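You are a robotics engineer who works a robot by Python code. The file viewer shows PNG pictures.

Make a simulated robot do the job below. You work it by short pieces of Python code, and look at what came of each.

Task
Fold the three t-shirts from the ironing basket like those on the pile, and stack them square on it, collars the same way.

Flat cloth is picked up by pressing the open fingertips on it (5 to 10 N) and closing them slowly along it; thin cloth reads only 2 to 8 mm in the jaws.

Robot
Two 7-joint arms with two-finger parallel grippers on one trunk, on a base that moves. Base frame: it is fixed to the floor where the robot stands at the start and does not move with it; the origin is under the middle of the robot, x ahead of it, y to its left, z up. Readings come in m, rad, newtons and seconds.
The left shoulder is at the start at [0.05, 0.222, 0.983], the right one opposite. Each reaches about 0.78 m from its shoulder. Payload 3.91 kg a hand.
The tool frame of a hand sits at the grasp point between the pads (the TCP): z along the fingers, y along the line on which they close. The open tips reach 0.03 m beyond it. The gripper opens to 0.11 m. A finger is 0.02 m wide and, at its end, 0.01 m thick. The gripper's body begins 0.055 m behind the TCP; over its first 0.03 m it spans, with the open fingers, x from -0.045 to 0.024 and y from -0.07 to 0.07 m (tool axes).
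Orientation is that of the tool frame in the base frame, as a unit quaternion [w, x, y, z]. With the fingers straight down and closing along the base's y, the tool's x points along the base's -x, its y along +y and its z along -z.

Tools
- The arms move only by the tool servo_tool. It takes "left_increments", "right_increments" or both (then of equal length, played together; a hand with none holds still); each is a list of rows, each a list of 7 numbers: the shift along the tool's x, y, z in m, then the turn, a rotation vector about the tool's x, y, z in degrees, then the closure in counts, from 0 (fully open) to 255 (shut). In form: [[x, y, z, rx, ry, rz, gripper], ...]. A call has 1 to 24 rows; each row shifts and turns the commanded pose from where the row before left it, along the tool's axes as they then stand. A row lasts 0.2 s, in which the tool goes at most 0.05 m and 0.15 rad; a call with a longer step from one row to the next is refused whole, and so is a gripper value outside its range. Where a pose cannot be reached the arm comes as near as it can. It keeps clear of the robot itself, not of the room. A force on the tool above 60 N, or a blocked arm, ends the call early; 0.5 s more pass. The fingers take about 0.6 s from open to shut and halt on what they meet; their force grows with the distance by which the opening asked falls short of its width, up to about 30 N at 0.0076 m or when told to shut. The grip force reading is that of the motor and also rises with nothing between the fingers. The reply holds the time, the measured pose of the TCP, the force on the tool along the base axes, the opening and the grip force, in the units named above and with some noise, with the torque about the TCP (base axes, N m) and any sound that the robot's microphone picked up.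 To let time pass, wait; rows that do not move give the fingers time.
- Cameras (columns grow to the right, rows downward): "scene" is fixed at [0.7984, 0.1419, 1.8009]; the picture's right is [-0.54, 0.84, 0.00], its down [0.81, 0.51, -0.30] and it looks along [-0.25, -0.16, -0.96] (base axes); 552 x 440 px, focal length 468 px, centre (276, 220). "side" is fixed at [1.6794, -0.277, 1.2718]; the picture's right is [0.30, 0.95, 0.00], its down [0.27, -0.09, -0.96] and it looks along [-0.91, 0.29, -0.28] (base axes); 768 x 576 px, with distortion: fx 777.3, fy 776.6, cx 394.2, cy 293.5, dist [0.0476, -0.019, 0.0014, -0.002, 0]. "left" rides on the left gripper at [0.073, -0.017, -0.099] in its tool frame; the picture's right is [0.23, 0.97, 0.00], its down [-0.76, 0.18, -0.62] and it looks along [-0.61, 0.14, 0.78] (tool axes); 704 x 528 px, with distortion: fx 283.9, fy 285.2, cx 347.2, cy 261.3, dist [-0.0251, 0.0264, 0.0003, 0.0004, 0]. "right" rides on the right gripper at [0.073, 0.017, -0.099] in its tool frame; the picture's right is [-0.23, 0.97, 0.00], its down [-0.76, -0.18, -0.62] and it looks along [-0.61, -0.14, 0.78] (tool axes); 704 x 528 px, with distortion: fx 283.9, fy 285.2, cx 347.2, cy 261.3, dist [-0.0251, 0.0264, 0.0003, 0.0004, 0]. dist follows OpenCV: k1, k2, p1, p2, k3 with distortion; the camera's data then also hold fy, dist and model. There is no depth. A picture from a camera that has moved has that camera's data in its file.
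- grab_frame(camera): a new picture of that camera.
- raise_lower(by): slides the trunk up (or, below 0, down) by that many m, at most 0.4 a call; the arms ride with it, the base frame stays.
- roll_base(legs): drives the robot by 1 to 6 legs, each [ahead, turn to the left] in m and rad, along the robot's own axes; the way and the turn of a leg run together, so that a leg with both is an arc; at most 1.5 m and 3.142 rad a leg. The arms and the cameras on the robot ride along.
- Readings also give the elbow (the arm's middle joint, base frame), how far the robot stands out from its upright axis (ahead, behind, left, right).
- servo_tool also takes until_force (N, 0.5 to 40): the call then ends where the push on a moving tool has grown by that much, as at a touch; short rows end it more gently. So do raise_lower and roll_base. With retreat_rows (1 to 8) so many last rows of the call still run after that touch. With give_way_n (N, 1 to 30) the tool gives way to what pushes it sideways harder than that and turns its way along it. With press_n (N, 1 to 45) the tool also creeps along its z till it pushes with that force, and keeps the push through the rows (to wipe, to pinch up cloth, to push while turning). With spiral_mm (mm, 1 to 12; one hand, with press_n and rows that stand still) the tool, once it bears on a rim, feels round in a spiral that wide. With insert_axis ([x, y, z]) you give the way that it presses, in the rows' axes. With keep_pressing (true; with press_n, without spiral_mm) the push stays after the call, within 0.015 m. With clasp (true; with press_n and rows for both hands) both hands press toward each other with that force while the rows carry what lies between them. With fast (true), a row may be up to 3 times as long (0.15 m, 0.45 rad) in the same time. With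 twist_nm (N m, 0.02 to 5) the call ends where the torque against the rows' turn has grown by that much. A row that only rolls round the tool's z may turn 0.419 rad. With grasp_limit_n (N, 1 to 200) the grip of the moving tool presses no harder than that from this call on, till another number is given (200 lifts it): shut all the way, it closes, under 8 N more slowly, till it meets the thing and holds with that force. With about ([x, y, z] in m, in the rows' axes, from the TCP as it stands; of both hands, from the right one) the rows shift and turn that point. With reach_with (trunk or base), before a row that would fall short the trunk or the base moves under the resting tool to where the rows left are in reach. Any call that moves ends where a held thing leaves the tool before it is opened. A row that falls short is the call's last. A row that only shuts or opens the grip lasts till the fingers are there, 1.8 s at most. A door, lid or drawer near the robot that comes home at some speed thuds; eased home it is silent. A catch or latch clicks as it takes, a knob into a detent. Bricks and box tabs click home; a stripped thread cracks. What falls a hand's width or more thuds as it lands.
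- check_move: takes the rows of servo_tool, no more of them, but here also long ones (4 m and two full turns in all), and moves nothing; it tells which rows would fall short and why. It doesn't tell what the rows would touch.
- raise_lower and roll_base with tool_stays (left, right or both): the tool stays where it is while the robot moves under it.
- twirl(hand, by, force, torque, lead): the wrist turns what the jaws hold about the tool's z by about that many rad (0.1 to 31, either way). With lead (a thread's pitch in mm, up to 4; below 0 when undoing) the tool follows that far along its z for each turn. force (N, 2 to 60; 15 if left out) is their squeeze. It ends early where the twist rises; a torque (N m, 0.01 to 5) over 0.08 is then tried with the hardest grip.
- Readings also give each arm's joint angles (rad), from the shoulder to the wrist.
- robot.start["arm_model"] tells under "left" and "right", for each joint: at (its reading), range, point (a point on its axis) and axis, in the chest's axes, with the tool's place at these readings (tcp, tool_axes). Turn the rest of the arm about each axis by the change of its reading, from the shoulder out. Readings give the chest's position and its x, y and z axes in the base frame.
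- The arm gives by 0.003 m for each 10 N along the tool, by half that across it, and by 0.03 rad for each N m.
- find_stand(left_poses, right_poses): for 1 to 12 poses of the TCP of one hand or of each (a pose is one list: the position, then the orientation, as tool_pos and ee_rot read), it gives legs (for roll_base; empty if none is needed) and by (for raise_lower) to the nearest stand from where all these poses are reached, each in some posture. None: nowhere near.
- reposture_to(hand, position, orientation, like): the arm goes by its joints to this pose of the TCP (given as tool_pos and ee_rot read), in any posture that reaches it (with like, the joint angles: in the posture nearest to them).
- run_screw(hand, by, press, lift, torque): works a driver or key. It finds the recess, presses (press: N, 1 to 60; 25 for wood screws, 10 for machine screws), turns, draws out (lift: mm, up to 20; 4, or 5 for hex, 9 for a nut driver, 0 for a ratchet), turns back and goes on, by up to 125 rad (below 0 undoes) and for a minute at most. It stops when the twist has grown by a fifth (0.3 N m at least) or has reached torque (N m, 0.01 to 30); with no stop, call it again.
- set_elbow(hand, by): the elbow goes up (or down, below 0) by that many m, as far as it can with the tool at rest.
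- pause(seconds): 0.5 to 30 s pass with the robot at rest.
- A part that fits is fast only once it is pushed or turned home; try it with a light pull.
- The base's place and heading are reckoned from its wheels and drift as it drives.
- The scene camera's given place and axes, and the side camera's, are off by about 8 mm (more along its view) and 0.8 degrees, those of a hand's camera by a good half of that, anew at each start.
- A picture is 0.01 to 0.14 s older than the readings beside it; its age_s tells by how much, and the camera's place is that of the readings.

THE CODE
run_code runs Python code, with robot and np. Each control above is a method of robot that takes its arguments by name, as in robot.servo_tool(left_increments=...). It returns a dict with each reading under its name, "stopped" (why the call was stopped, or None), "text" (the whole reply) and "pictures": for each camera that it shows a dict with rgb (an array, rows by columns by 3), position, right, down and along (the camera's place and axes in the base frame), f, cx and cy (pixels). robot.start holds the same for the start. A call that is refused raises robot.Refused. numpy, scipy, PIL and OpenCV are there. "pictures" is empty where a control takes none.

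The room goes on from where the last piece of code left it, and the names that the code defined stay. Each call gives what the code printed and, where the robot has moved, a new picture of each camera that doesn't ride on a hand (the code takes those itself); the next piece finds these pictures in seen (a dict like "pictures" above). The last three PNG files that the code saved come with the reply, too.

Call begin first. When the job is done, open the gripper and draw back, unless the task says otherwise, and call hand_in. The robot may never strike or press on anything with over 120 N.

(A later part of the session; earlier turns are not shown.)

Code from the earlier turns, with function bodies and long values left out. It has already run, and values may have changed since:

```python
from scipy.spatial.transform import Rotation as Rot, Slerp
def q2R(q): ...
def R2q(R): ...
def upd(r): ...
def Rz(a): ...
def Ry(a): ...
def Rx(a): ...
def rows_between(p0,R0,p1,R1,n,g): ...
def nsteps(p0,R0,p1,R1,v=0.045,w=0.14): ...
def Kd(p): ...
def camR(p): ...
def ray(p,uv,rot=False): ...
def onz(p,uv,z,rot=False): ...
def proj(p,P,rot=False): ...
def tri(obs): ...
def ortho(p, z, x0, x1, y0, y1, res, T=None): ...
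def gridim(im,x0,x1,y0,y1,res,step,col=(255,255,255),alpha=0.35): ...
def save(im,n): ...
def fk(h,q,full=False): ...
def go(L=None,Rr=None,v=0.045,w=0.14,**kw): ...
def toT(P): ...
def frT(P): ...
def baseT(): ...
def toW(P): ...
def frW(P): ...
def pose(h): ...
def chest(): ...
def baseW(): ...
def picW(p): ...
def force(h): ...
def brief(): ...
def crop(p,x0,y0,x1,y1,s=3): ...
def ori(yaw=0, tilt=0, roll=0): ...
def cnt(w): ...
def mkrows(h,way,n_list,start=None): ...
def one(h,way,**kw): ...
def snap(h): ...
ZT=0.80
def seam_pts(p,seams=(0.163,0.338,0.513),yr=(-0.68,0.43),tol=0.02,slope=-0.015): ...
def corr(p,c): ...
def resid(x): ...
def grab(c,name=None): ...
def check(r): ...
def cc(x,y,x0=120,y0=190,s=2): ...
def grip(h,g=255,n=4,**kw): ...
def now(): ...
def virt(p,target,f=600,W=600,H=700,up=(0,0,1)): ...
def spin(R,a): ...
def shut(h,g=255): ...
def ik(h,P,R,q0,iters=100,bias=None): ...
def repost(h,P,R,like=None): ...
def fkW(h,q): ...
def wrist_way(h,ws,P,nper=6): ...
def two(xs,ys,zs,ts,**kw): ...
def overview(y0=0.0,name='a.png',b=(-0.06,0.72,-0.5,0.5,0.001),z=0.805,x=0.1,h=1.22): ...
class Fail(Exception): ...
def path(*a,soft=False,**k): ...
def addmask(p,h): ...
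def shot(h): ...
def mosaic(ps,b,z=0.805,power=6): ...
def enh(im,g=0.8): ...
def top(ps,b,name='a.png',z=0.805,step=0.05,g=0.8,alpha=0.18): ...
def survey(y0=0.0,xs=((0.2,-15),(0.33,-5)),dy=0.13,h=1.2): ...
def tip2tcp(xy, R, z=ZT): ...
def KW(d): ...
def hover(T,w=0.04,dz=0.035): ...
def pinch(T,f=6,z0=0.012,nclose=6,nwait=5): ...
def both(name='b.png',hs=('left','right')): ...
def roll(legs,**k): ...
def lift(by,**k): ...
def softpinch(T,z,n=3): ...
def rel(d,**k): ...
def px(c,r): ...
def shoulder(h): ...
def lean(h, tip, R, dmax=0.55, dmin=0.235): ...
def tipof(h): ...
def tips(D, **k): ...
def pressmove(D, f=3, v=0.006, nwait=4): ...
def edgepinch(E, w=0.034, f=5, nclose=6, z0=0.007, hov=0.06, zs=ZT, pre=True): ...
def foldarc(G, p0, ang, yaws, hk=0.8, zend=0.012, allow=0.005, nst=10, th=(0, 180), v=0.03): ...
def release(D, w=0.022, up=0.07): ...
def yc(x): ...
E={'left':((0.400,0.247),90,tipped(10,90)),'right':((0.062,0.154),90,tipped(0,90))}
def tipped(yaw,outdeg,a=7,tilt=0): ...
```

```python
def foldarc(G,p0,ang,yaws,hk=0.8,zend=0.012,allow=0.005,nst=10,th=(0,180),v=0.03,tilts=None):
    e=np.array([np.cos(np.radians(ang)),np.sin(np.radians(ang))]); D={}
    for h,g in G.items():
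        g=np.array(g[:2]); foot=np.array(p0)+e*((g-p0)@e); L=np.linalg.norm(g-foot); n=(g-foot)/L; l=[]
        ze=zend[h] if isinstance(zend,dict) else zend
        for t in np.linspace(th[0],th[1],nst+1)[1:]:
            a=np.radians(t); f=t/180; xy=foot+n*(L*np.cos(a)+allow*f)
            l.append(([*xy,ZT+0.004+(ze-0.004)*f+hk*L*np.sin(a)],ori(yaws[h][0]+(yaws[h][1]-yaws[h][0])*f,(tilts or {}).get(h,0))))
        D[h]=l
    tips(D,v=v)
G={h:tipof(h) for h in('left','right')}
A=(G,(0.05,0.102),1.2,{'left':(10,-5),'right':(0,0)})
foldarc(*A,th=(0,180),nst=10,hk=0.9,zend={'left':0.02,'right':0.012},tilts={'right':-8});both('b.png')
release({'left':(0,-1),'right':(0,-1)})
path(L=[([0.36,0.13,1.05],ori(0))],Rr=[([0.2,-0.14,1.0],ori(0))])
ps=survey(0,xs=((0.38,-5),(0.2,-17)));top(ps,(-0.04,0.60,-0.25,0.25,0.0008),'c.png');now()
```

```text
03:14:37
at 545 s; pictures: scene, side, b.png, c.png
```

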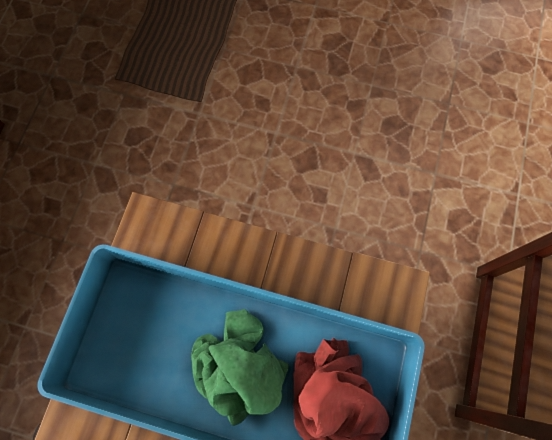

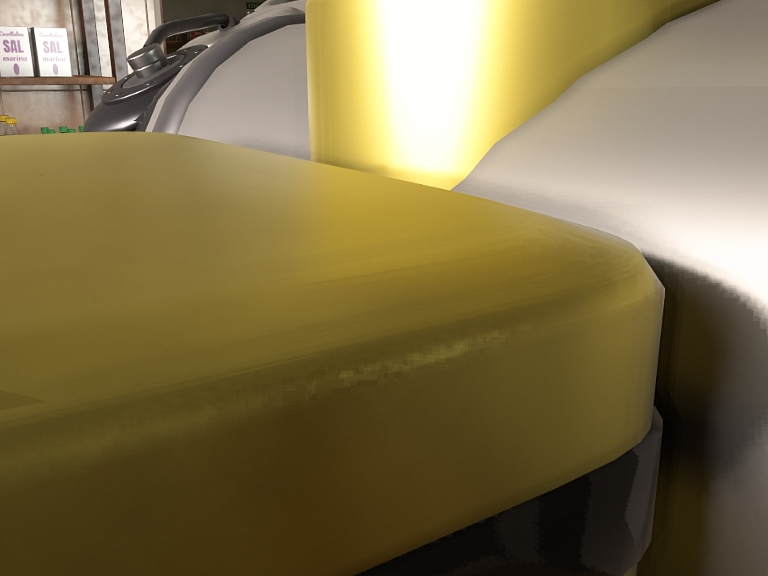

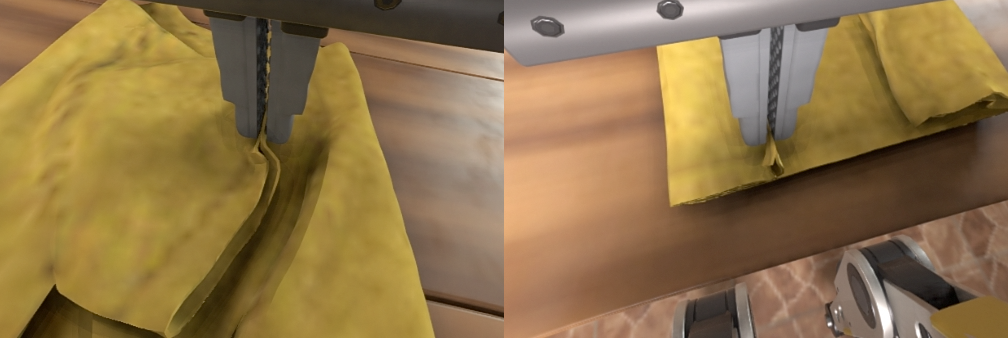

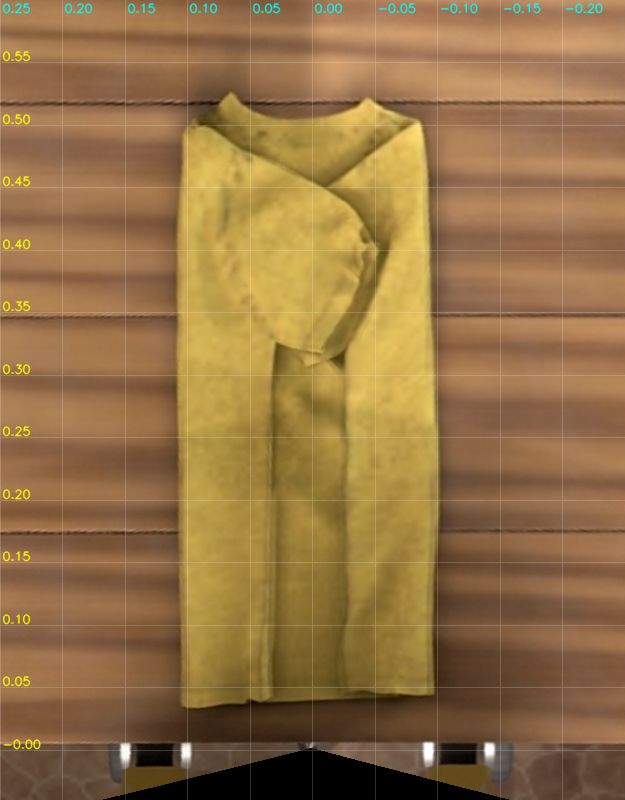

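```python
path(L=[([0.15,0.12,1.0],ori(88,-14),cnt(0.036))],Rr=[([0.15,-0.11,1.0],ori(-88,-14),cnt(0.036))])
E={'left':((0.059,0.084),180,tipped(91,180,8,-13)),'right':((0.068,-0.077),180,tipped(-89,180,8,-13))}
edgepinch(E,w=0.036,hov=0.05,z0=0.011);both('a.png');brief();now()
```

```text
left tip [0.058 0.084 0.805] w 0.0034 gf 30.0 F [-0.6 -0.1  5.2]
right tip [ 0.07  -0.075  0.805] w 0.0034 gf 29.7 F [-0.6 -0.2  4.6]
  L [0.053 0.091 0.834] z [ 0.14 -0.22 -0.96] y [-0.99 -0.02 -0.14] F [-0.6 -0.1  5.2] w 0.0034 gf 30.0 q [ 1.25  0.53 -2.28  2.35 -2.69  1.1   0.6 ]
  R [ 0.065 -0.082  0.834] z [ 0.14  0.22 -0.97] y [0.99 0.02 0.15] F [-0.6 -0.2  4.6] w 0.0034 gf 29.7 q [ 1.25  0.61 -2.26  2.34 -2.68  1.08  0.51]
  t 552.5 base [-0.148  0.011  0.943] chest z 1.225
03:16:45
at 553 s; pictures: scene, side, a.png
```

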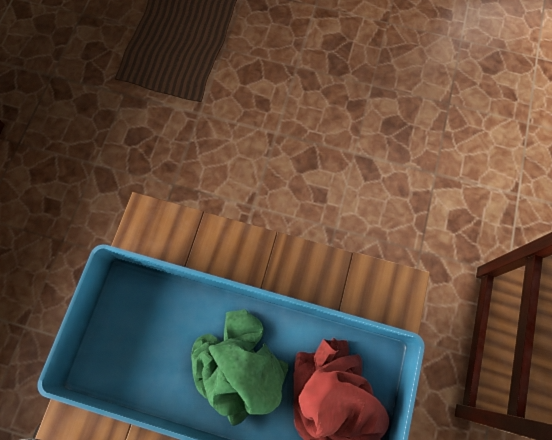

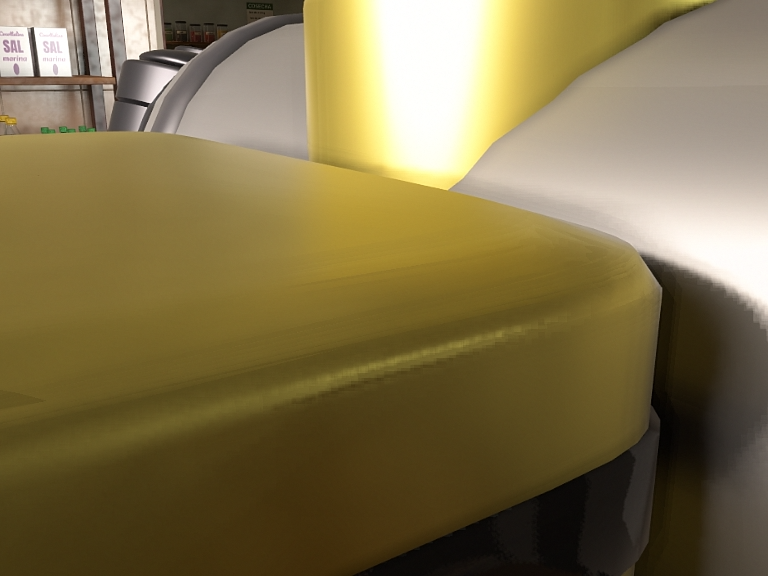

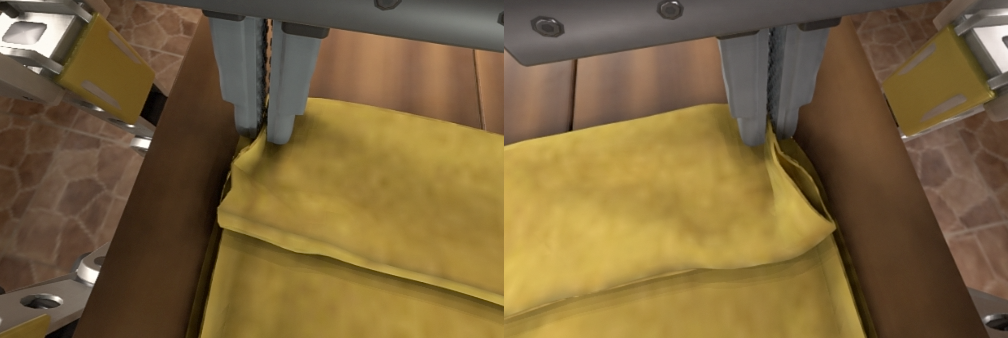

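```python
G={h:tipof(h) for h in('left','right')}
tips({'left':[(G['left']+[0.012,0,0.055],ori(90,-13))],'right':[(G['right']+[0.012,0,0.055],ori(-90,-13))]},v=0.015);both('a.png');brief()
```

```text
L [0.071 0.092 0.887] z [ 0.01 -0.22 -0.97] y [-1.    0.01 -0.01] F [-0.1 -0.1  1.3] w 0.0034 gf 30.2 q [ 1.42  0.61 -2.15  2.39 -2.26  1.03  0.38]
  R [ 0.082 -0.082  0.889] z [-0.    0.23 -0.97] y [ 1. -0. -0.] F [ 0.4 -1.3 -0.8] w 0.0034 gf 29.5 q [ 1.4   0.7  -2.13  2.39 -2.24  1.02  0.3 ]
  t 554.3 base [-0.148  0.011  0.943] chest z 1.2267
at 554 s; pictures: scene, side, a.png
```

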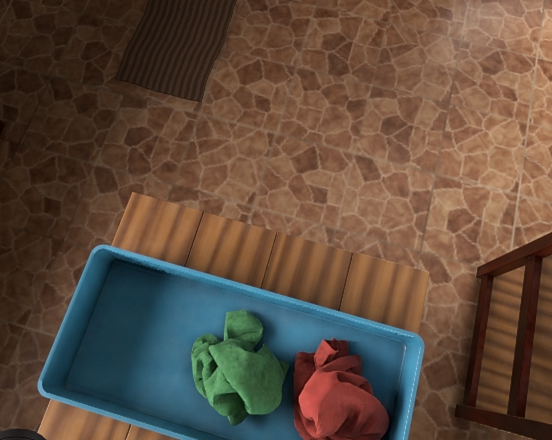

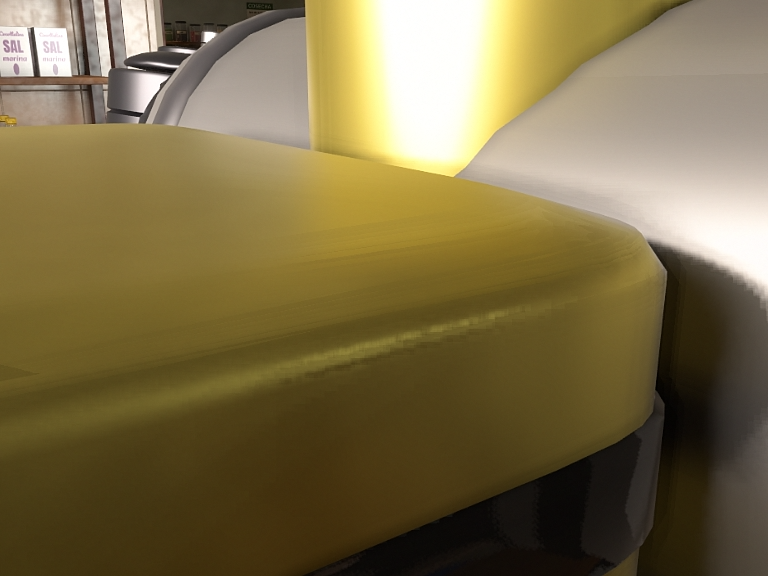

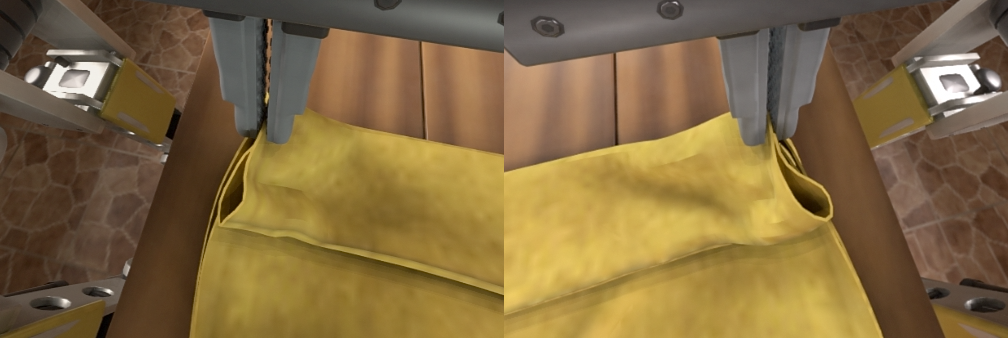

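```python
def crossfold(G,T,th=(20,180),nst=10,hk=0.72,zend=0.022,v=0.04,tl=-13):
    D={}
    for h in G:
        g=np.array(G[h][:2]);t=np.array(T[h]);m=(g+t)/2;L=np.linalg.norm(g-t)/2;l=[]
        for a in np.radians(np.linspace(th[0],th[1],nst+1)[1:]):
            l.append(([*(m+(g-m)*np.cos(a)),ZT+0.005+(zend-0.005)*a/np.pi+hk*L*np.sin(a)],ori(90 if h=='left' else -90,tl)))
        D[h]=l
    tips(D,v=v)
TT={'left':(0.483,0.089),'right':(0.485,-0.072)}
crossfold(G,TT,th=(20,120),nst=6);both('a.png')
crossfold(G,TT,th=(120,180),nst=5,v=0.025);both('b.png');brief();now()
```

```text
L [0.472 0.098 0.851] z [ 0.39 -0.33 -0.86] y [-0.91 -0.02 -0.41] F [-1.  -0.6  0.4] w 0.0031 gf 29.8 q [ 1.27  0.26 -1.83  0.86 -1.51  0.6  -1.04]
  R [ 0.476 -0.081  0.849] z [ 0.36  0.32 -0.88] y [ 0.92 -0.01  0.38] F [ 0.5 -0.2  1. ] w 0.0032 gf 30.1 q [ 1.26  0.28 -1.8   0.84 -1.5   0.64 -1.08]
  t 560.3 base [-0.148  0.011  0.943] chest z 1.2264
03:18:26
at 560 s; pictures: scene, side, a.png, b.png
```

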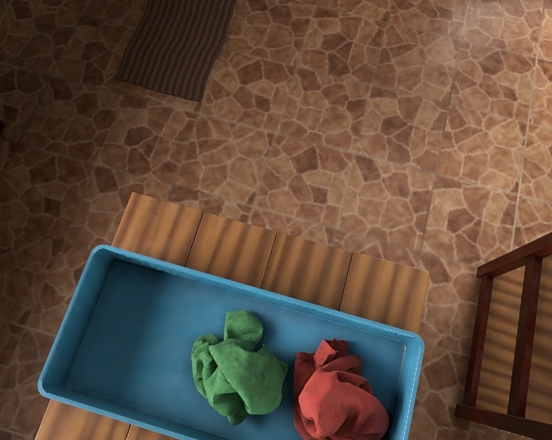

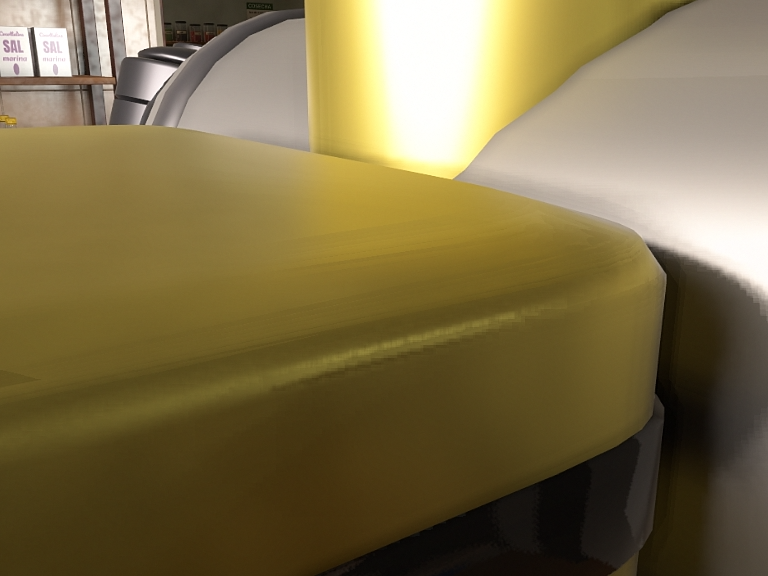

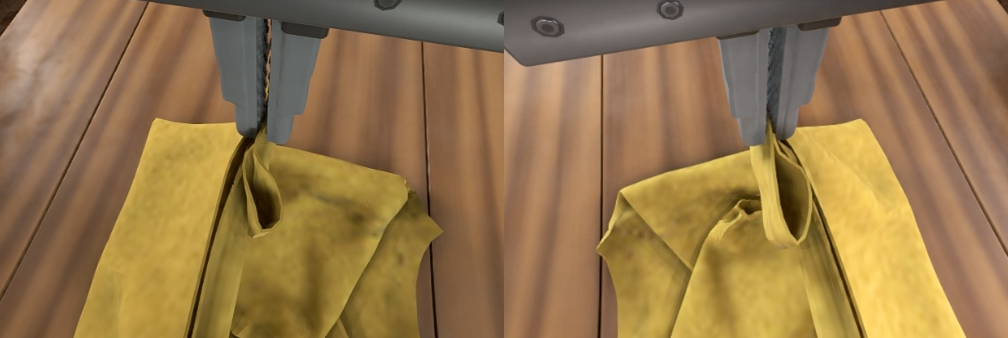

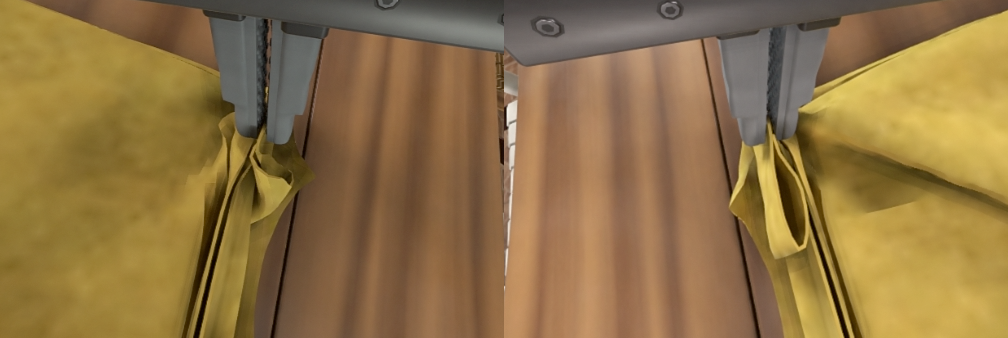

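```python
def release2(D,Rs,w=0.022,up=0.08,dist=0.022):
    hs=list(D); shut(hs,cnt(w)); W={}
    for h in hs:
        p=tipof(h); d=np.array([*D[h],0.]); W[h]=[(p+d*dist+[0,0,0.004],Rs[h]),(p+d*(dist+0.01)+[0,0,0.025],Rs[h]),(p+d*dist+[0,0,up],Rs[h])]
    tips(W,v=[0.012,0.02,0.04])
RS={'left':ori(90,-13),'right':ori(-90,-13)}
tips({'left':[([0.487,0.089,0.819],RS['left'])],'right':[([0.489,-0.072,0.819],RS['right'])]},v=0.01)
release2({'left':(1,0),'right':(1,0)},RS)
path(L=[([0.38,0.14,1.05],ori(45))],Rr=[([0.38,-0.14,1.05],ori(-45))])
ps=survey(0,xs=((0.38,-5),(0.3,-12)),h=1.08);top(ps,(0.2,0.60,-0.2,0.2,0.0006),'c.png',z=0.815);now()
```

```text
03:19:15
at 569 s; pictures: scene, side, c.png
```

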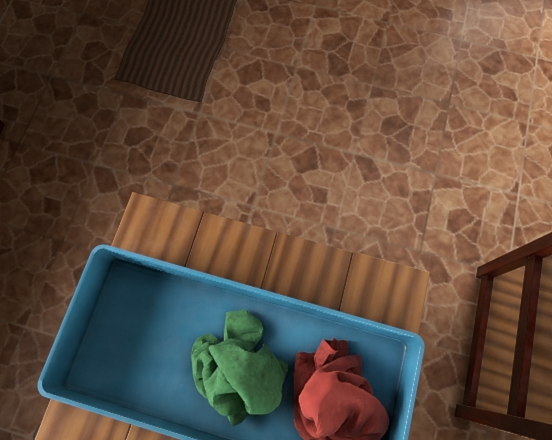

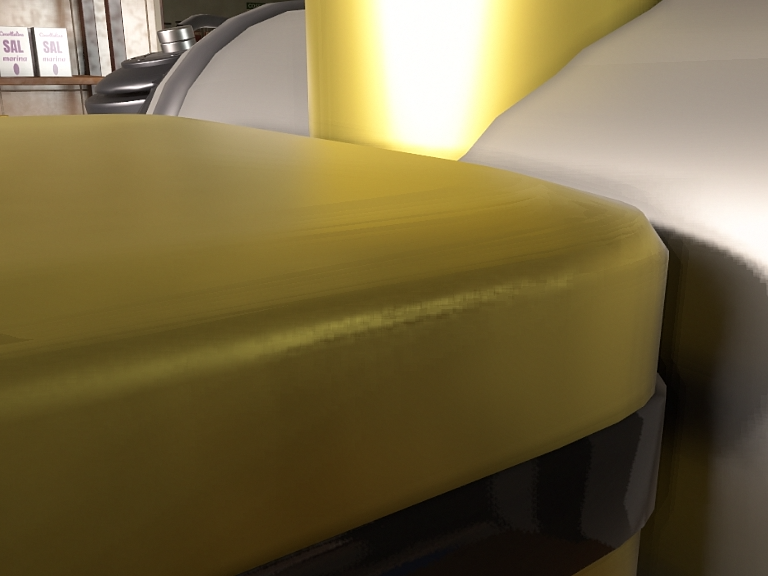

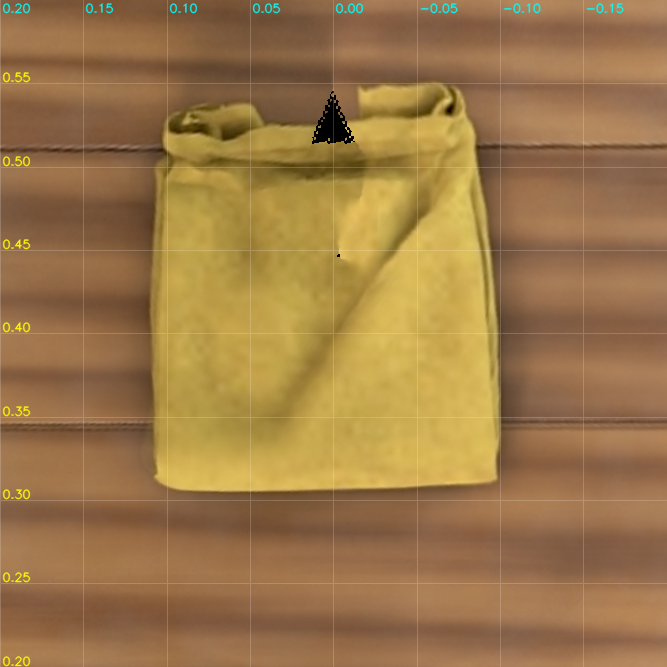

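```python
path(L=[([0.3,0.25,1.1],ori(20))],Rr=[([0.3,-0.25,1.1],ori(-20))])
# side views: camera on the outer side looking inward
def lookat(h,cam,target,upish):
    pass
path(Rr=[([0.40,-0.17,0.93],ori(35,25))],soft=True);pa=grab('right');brief()
path(Rr=[([0.3,-0.25,1.1],ori(-20))],L=[([0.40,0.19,0.93],ori(-35,25))],soft=True);pb=grab('left')
va=virt(pa,[0.48,0.0,0.82],f=750,W=640,H=450);vb=virt(pb,[0.48,0.02,0.82],f=750,W=640,H=450)
save(enh(np.hstack([vb['rgb'],va['rgb']])),'a.png')
```

```text
L [0.299 0.251 1.1  ] z [-0.  0. -1.] y [-0.34  0.94  0.  ] F [ 0.4 -0.1  0.8] w 0.1099 gf 0.0 q [ 1.88  0.87 -1.8   1.74 -1.37  1.55 -1.96]
  R [ 0.399 -0.17   0.928] z [ 0.34  0.24 -0.91] y [-0.57  0.82  0.  ] F [ 0.2  0.8 -0.3] w 0.1098 gf 0.0 q [ 1.46  0.75 -1.84  1.52 -1.75  0.8  -2.88]
  t 572.7 base [-0.148  0.011  0.943] chest z 1.2328
at 575 s; pictures: scene, side, a.png
```

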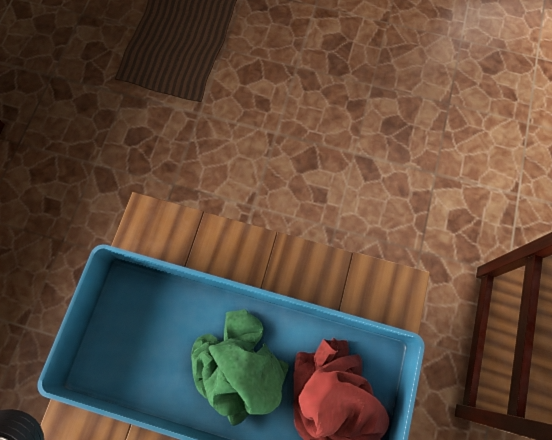

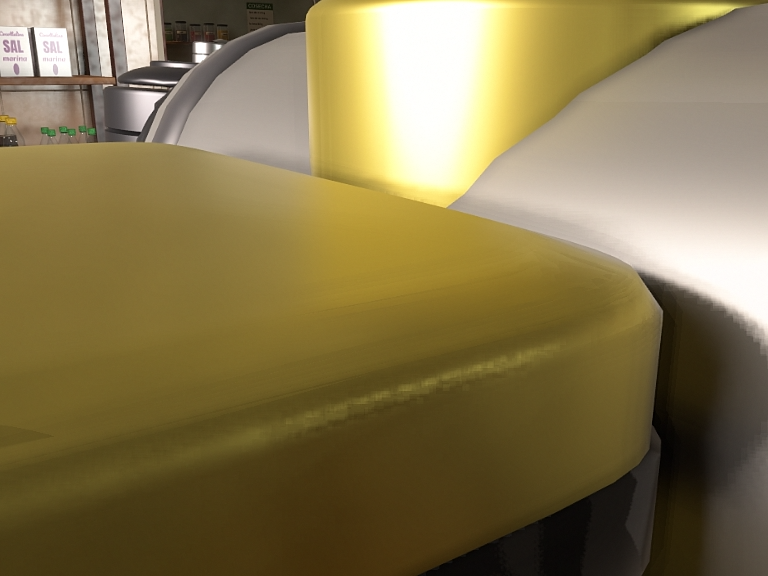

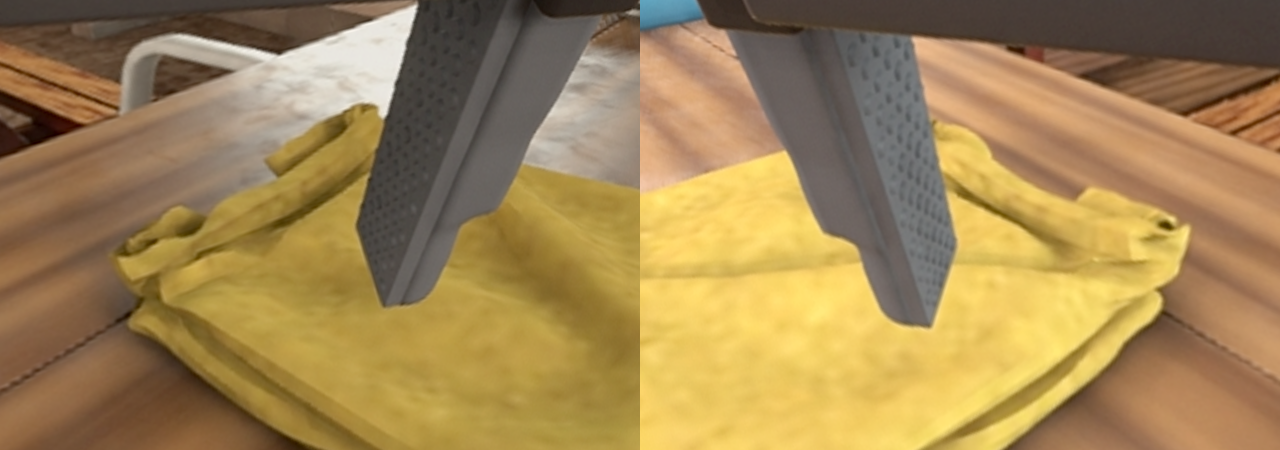

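```python
print('R corner',tri([(vb,(362,110),0),(va,(528,222),0)]))
print('R flap end',tri([(vb,(272,165),0),(va,(443,192),0)]))
print('L corner',tri([(vb,(120,258),0),(va,(296,122),0)]))
print('L shoulder',onz(vb,(132,320),0.805),'R shoulder',onz(va,(520,300),0.805))
path(L=[([0.46,0.09,0.93],ori(90,-13,-25),cnt(0.05))],Rr=[([0.46,-0.075,0.93],ori(-90,-13,25),cnt(0.05))])
pa,pb=both('a.png')
```

```text
R corner (array([ 0.526, -0.071,  0.835]), [0.0026516595228110156, 0.0026516595228110893])
R flap end (array([ 0.541, -0.015,  0.819]), [0.002499713168591548, 0.0024997131685915307])
L corner (array([0.532, 0.088, 0.821]), [0.003997094871734504, 0.00399709487173419])
L shoulder [[0.507 0.102 0.805]] R shoulder [[ 0.522 -0.078  0.805]]
at 579 s; pictures: scene, side, a.png
```

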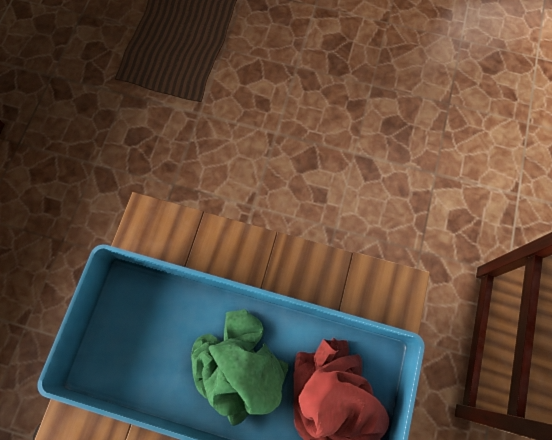

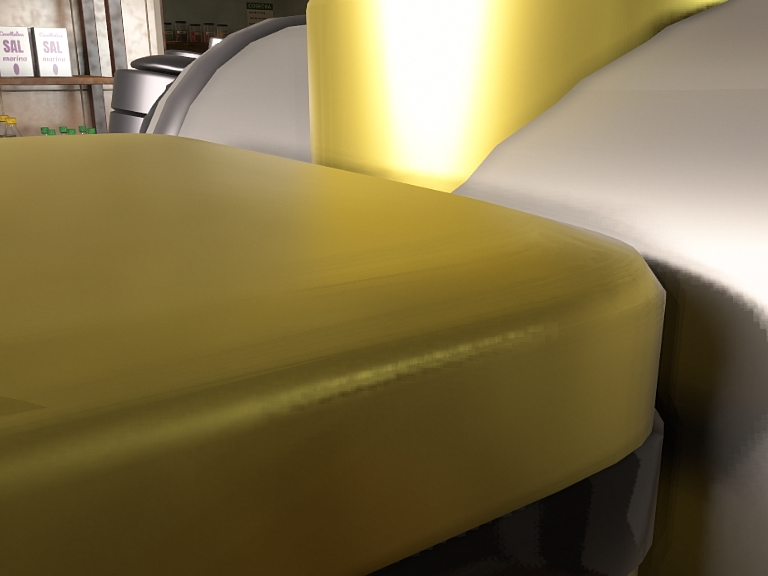

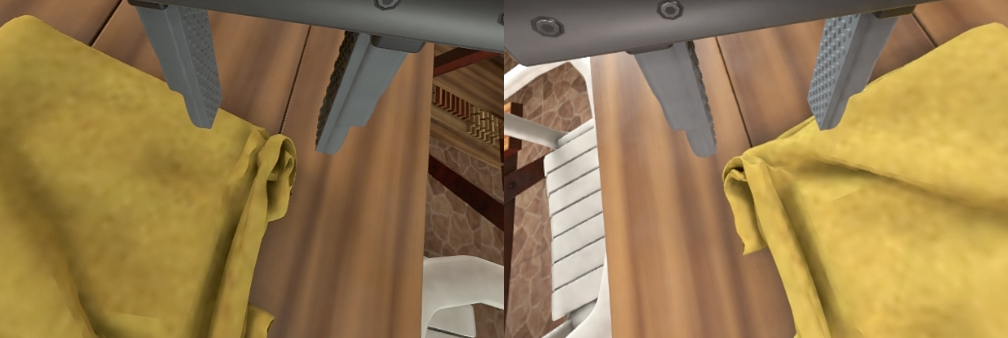

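```python
tips({'left':[([0.36,0.09,0.9],RS['left'],245),([0.335,0.085,0.818],RS['left'])],'right':[([0.36,-0.08,0.9],RS['right'],245),([0.335,-0.075,0.818],RS['right'])]},v=[0.045,0.02])
pressmove({'left':(-0.11,0),'right':(-0.11,0)},f=4,v=0.012,nwait=7);brief()
rel({'left':[0,0,0.06],'right':[0,0,0.06]},v=0.03)
path(L=[([0.40,0.10,0.95],ori(90,-13,0),cnt(0.06))],Rr=[([0.40,-0.085,0.95],ori(-90,-13,0),cnt(0.06))])
pa,pb=shot('left'),shot('right')
b=(0.3,0.5,-0.13,0.14,0.0004)
save(np.hstack([gridim(enh(ortho(pa,0.828,*b)),*b,0.02,alpha=.15)[:,:340],gridim(enh(ortho(pb,0.828,*b)),*b,0.02,alpha=.15)[:,340:]]),'a.png');both('b.png');now()
```

```text
L [0.225 0.089 0.841] z [ 0.01 -0.23 -0.97] y [-1.   -0.   -0.01] F [1.6 1.  4.8] w 0.0034 gf 0.1 q [ 1.17  0.61 -1.75  1.8  -1.93  1.05 -0.32]
  R [ 0.228 -0.078  0.839] z [ 0.    0.22 -0.98] y [ 1. -0.  0.] F [1.7 0.2 3.8] w 0.0041 gf 0.1 q [ 1.31  0.62 -1.93  1.82 -1.87  0.93 -0.27]
  t 585.5 base [-0.148  0.011  0.943] chest z 1.2226
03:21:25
at 588 s; pictures: scene, side, a.png, b.png
```

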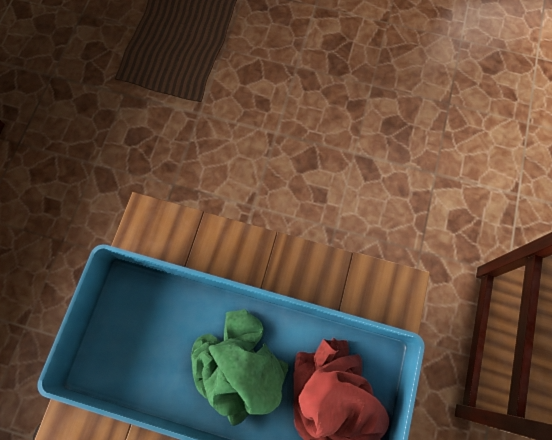

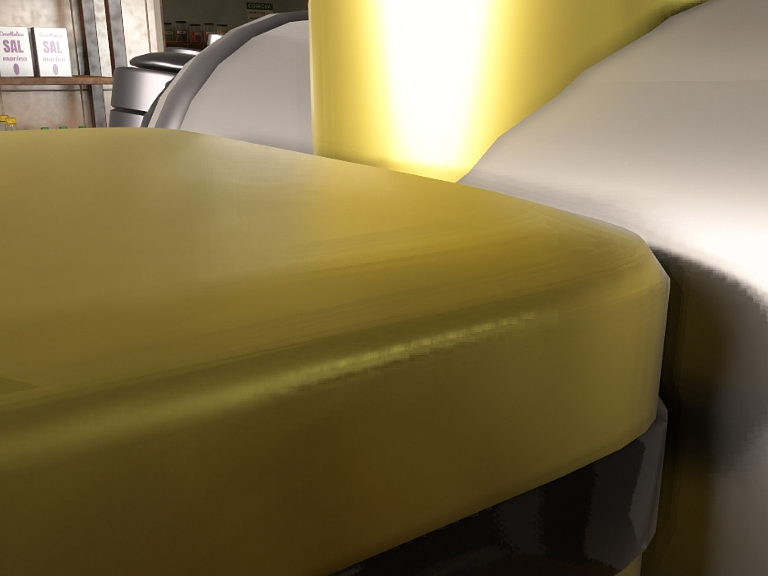

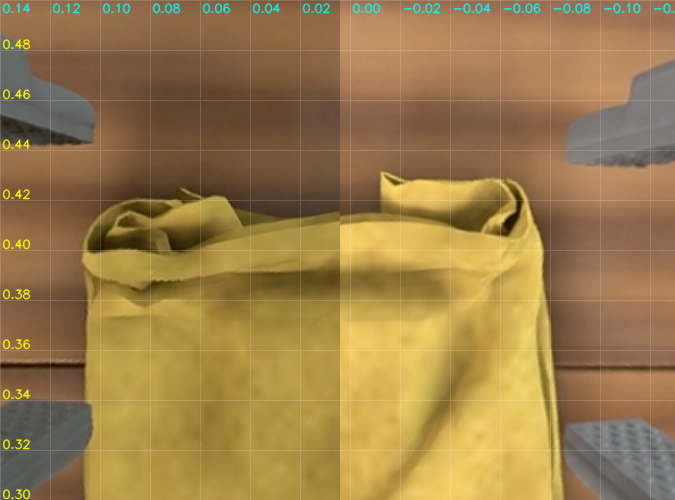

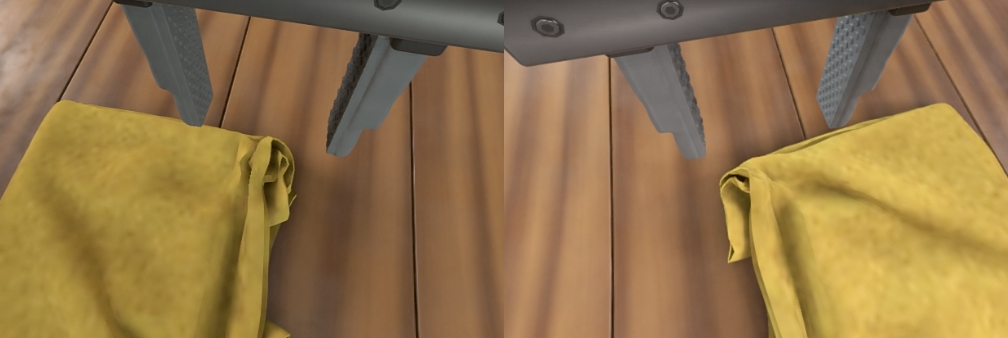

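```python
RS={'left':ori(90,-17),'right':ori(-90,-17)}
def tips(D,dmax=0.55,**k):
    W={}
    for h,l in D.items():
        W[h]=[]
        for e in l:
            R=ori(e[1]) if np.isscalar(e[1]) else e[1]
            W[h].append((*lean(h,e[0],R,dmax),e[2] if len(e)>2 else None))
    return path(**KW(W),**k)
lift(-0.07)
tips({'left':[([0.404,0.086,0.86],RS['left'],cnt(0.052)),([0.404,0.086,0.818],RS['left'])],'right':[([0.413,-0.058,0.86],RS['right'],cnt(0.052)),([0.413,-0.058,0.819],RS['right'])]},v=0.02)
path(L=[(None,None,200),(None,None,255)],Rr=[(None,None,200),(None,None,255)]);brief();both('a.png')
tips({'left':[([0.39,0.088,0.875],RS['left'])],'right':[([0.395,-0.062,0.875],RS['right'])]},v=0.02);both('b.png');now()
```

```text
L [0.401 0.096 0.847] z [-0.   -0.29 -0.96] y [-1. -0.  0.] F [-0.4  0.   0.2] w 0.0047 gf 19.1 q [ 1.31  0.35 -1.54  1.06 -1.51  1.21 -0.93]
  R [ 0.413 -0.066  0.845] z [-0.    0.3  -0.96] y [1.   0.01 0.  ] F [-0.1 -0.8  0.4] w 0.0072 gf 6.7 q [ 1.38  0.33 -1.69  0.99 -1.38  1.14 -0.96]
  t 601.1 base [-0.148  0.011  0.943] chest z 1.1555
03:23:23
at 602 s; pictures: scene, side, a.png, b.png
```

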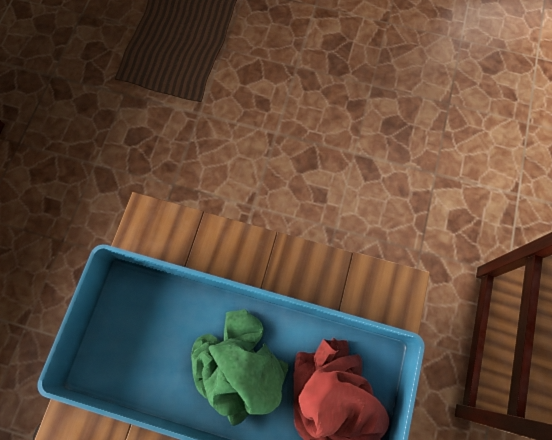

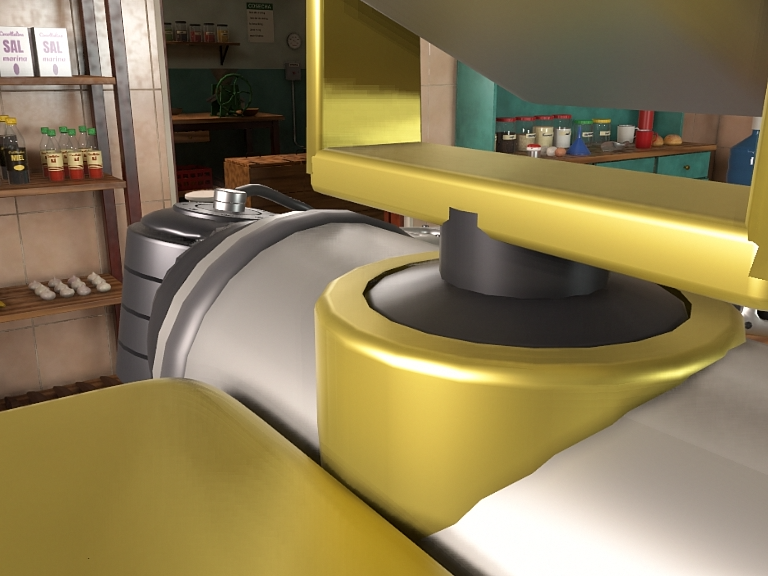

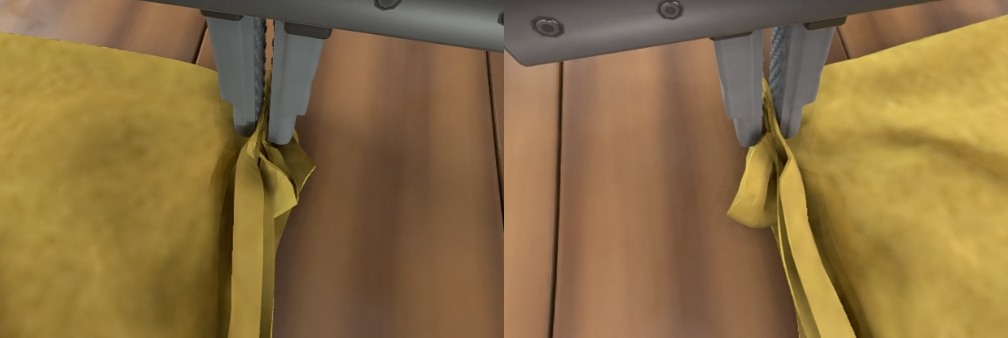

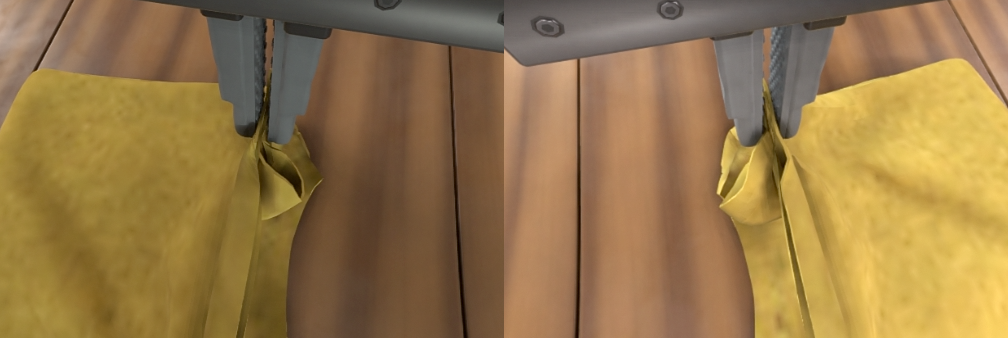

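```python
def pair(pts,ys,RS,**k): tips({'left':[([x,ys[0],z],RS['left']) for x,z in pts],'right':[([x,ys[1],z],RS['right']) for x,z in pts]},**k)
pair([(0.30,1.0),(0.22,1.025),(0.15,1.025)],(0.085,-0.068),RS,v=0.025);brief()
pa,pb=shot('left'),shot('right')
b=(0.08,0.48,-0.15,0.16,0.0006)
save(np.hstack([gridim(enh(ortho(pa,0.808,*b)),*b,0.02,alpha=.15),gridim(enh(ortho(pb,0.808,*b)),*b,0.02,alpha=.15)]),'a.png');now()
```

```text
L [0.151 0.097 1.054] z [-0.   -0.29 -0.96] y [-1. -0.  0.] F [ 0.1 -0.3 -0.5] w 0.0046 gf 19.0 q [ 1.68  0.79 -1.36  2.29 -1.3   1.44 -0.05]
  R [ 0.149 -0.076  1.053] z [ 0.    0.29 -0.96] y [ 1. -0.  0.] F [ 1.4  0.1 -0.2] w 0.0065 gf 5.3 q [ 1.86  0.84 -1.55  2.32 -1.25  1.32 -0.06]
  t 605.7 base [-0.148  0.011  0.943] chest z 1.1553
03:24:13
at 606 s; pictures: scene, side, a.png
```

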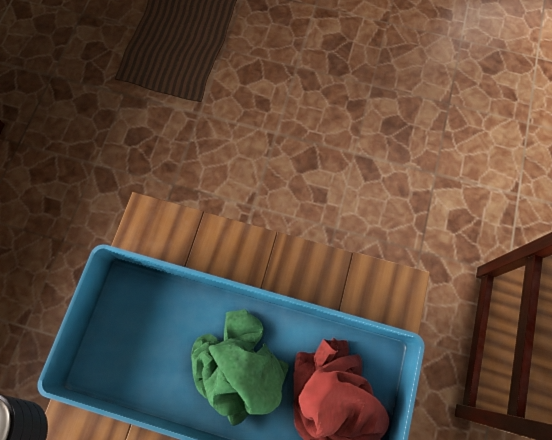

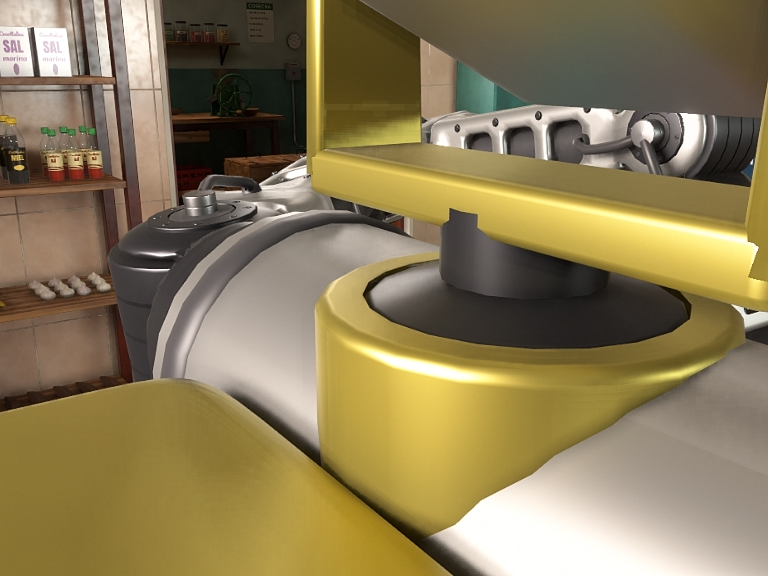

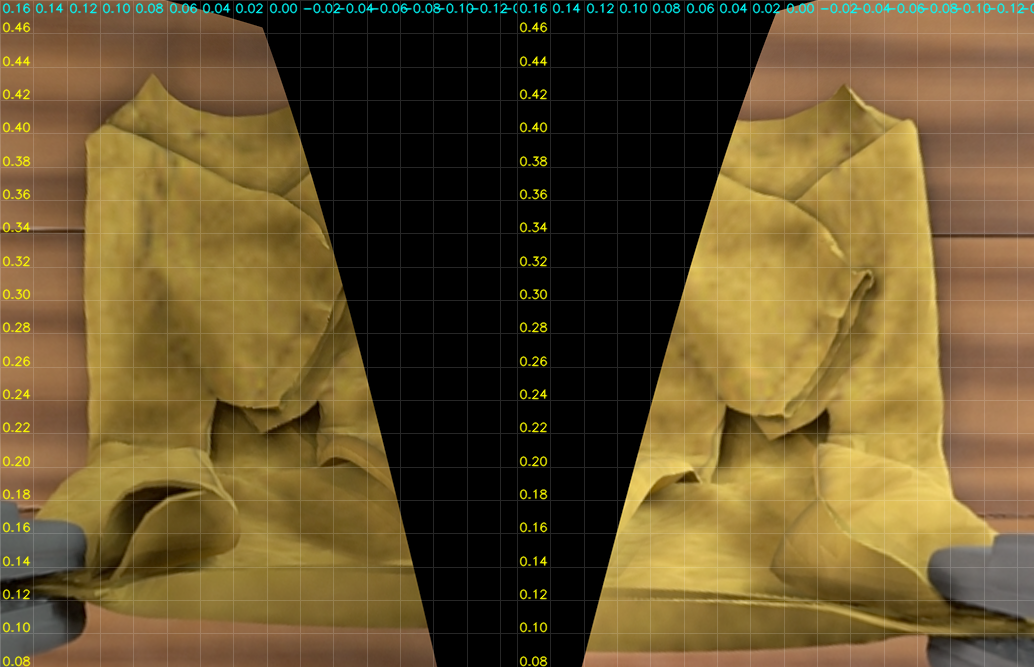

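```python
lift(0.05,tool_stays='both')
pair([(0.10,0.985),(0.065,0.925)],(0.080,-0.073),RS,v=0.025)
pair([(0.12,0.955),(0.19,0.96),(0.28,0.895)],(0.086,-0.067),RS,v=0.025);both('a.png')
pair([(0.35,0.845),(0.375,0.826)],(0.091,-0.062),RS,v=0.015);brief()
pa,pb=shot('left'),shot('right');both('b.png');now()
```

```text
L [0.373 0.099 0.855] z [ 0.01 -0.29 -0.96] y [-1.   -0.01 -0.01] F [ 0.2 -0.5  1.5] w 0.0046 gf 18.7 q [ 1.26  0.42 -1.61  1.18 -1.55  1.1  -0.86]
  R [ 0.373 -0.071  0.854] z [ 0.    0.29 -0.96] y [1. 0. 0.] F [0.7 0.2 0.1] w 0.0064 gf 5.3 q [ 1.34  0.42 -1.77  1.2  -1.43  1.02 -0.85]
  t 615.2 base [-0.148  0.011  0.943] chest z 1.2032
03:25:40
at 615 s; pictures: scene, side, a.png, b.png
```

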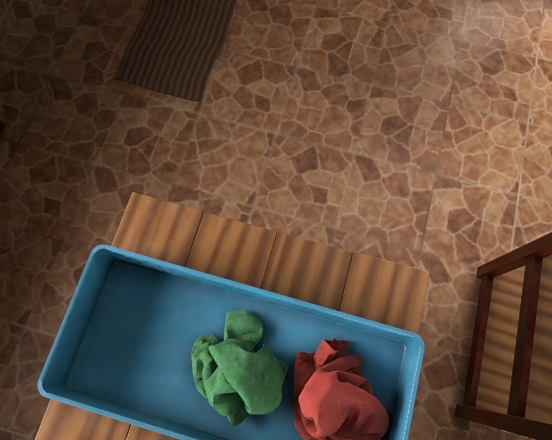

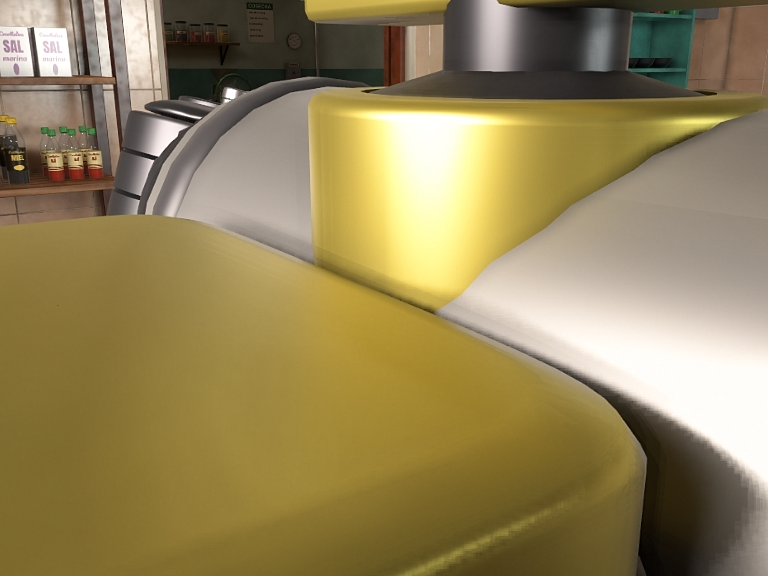

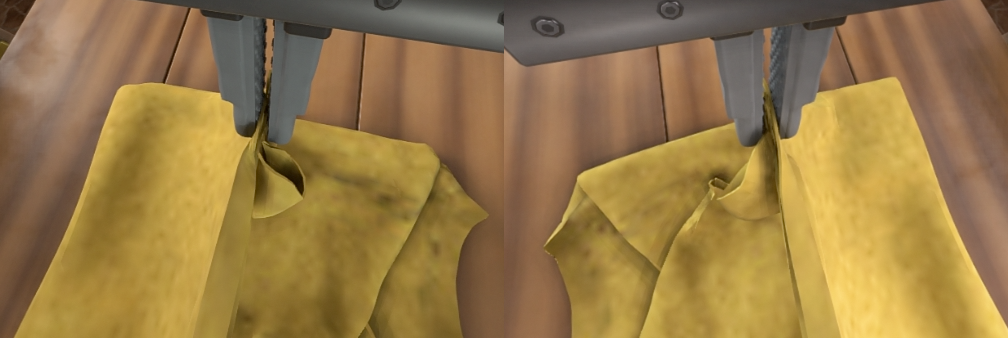

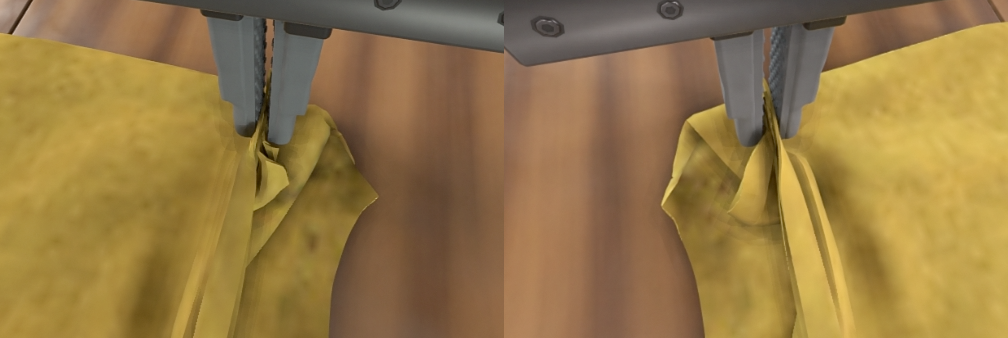

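```python
lift(-0.10,tool_stays='both')
RS2={'left':ori(90,-17,17),'right':ori(-90,-17,-17)}
pair([(0.378,0.824)],(0.091,-0.062),RS2,v=0.015,dmax=0.57);brief()
shut(['left','right'],cnt(0.022));both('b.png')
pair([(0.395,0.826),(0.41,0.83),(0.41,0.86),(0.39,0.91)],(0.091,-0.062),RS2,v=0.012,dmax=0.57)
path(L=[([0.3,0.14,1.05],ori(45))],Rr=[([0.3,-0.14,1.05],ori(-45))]);lift(0.1)
ps=survey(0,xs=((0.33,-5),(0.22,-12)),h=1.1);top(ps,(0.1,0.50,-0.2,0.2,0.0006),'c.png',z=0.815);now()
```

```text
L [0.386 0.099 0.851] z [-0.29 -0.28 -0.91] y [-0.96  0.09  0.28] F [ 0.4 -0.4 -1.1] w 0.0046 gf 19.2 q [ 1.4   0.22 -1.53  0.77 -1.28  1.57 -1.1 ]
  R [ 0.387 -0.071  0.852] z [-0.3   0.27 -0.91] y [ 0.95  0.09 -0.28] F [-0.   0.5  0.1] w 0.0064 gf 5.8 q [ 1.46  0.25 -1.67  0.81 -1.16  1.52 -1.08]
  t 618.3 base [-0.149  0.011  0.943] chest z 1.1073
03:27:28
at 634 s; pictures: scene, side, b.png, c.png
```

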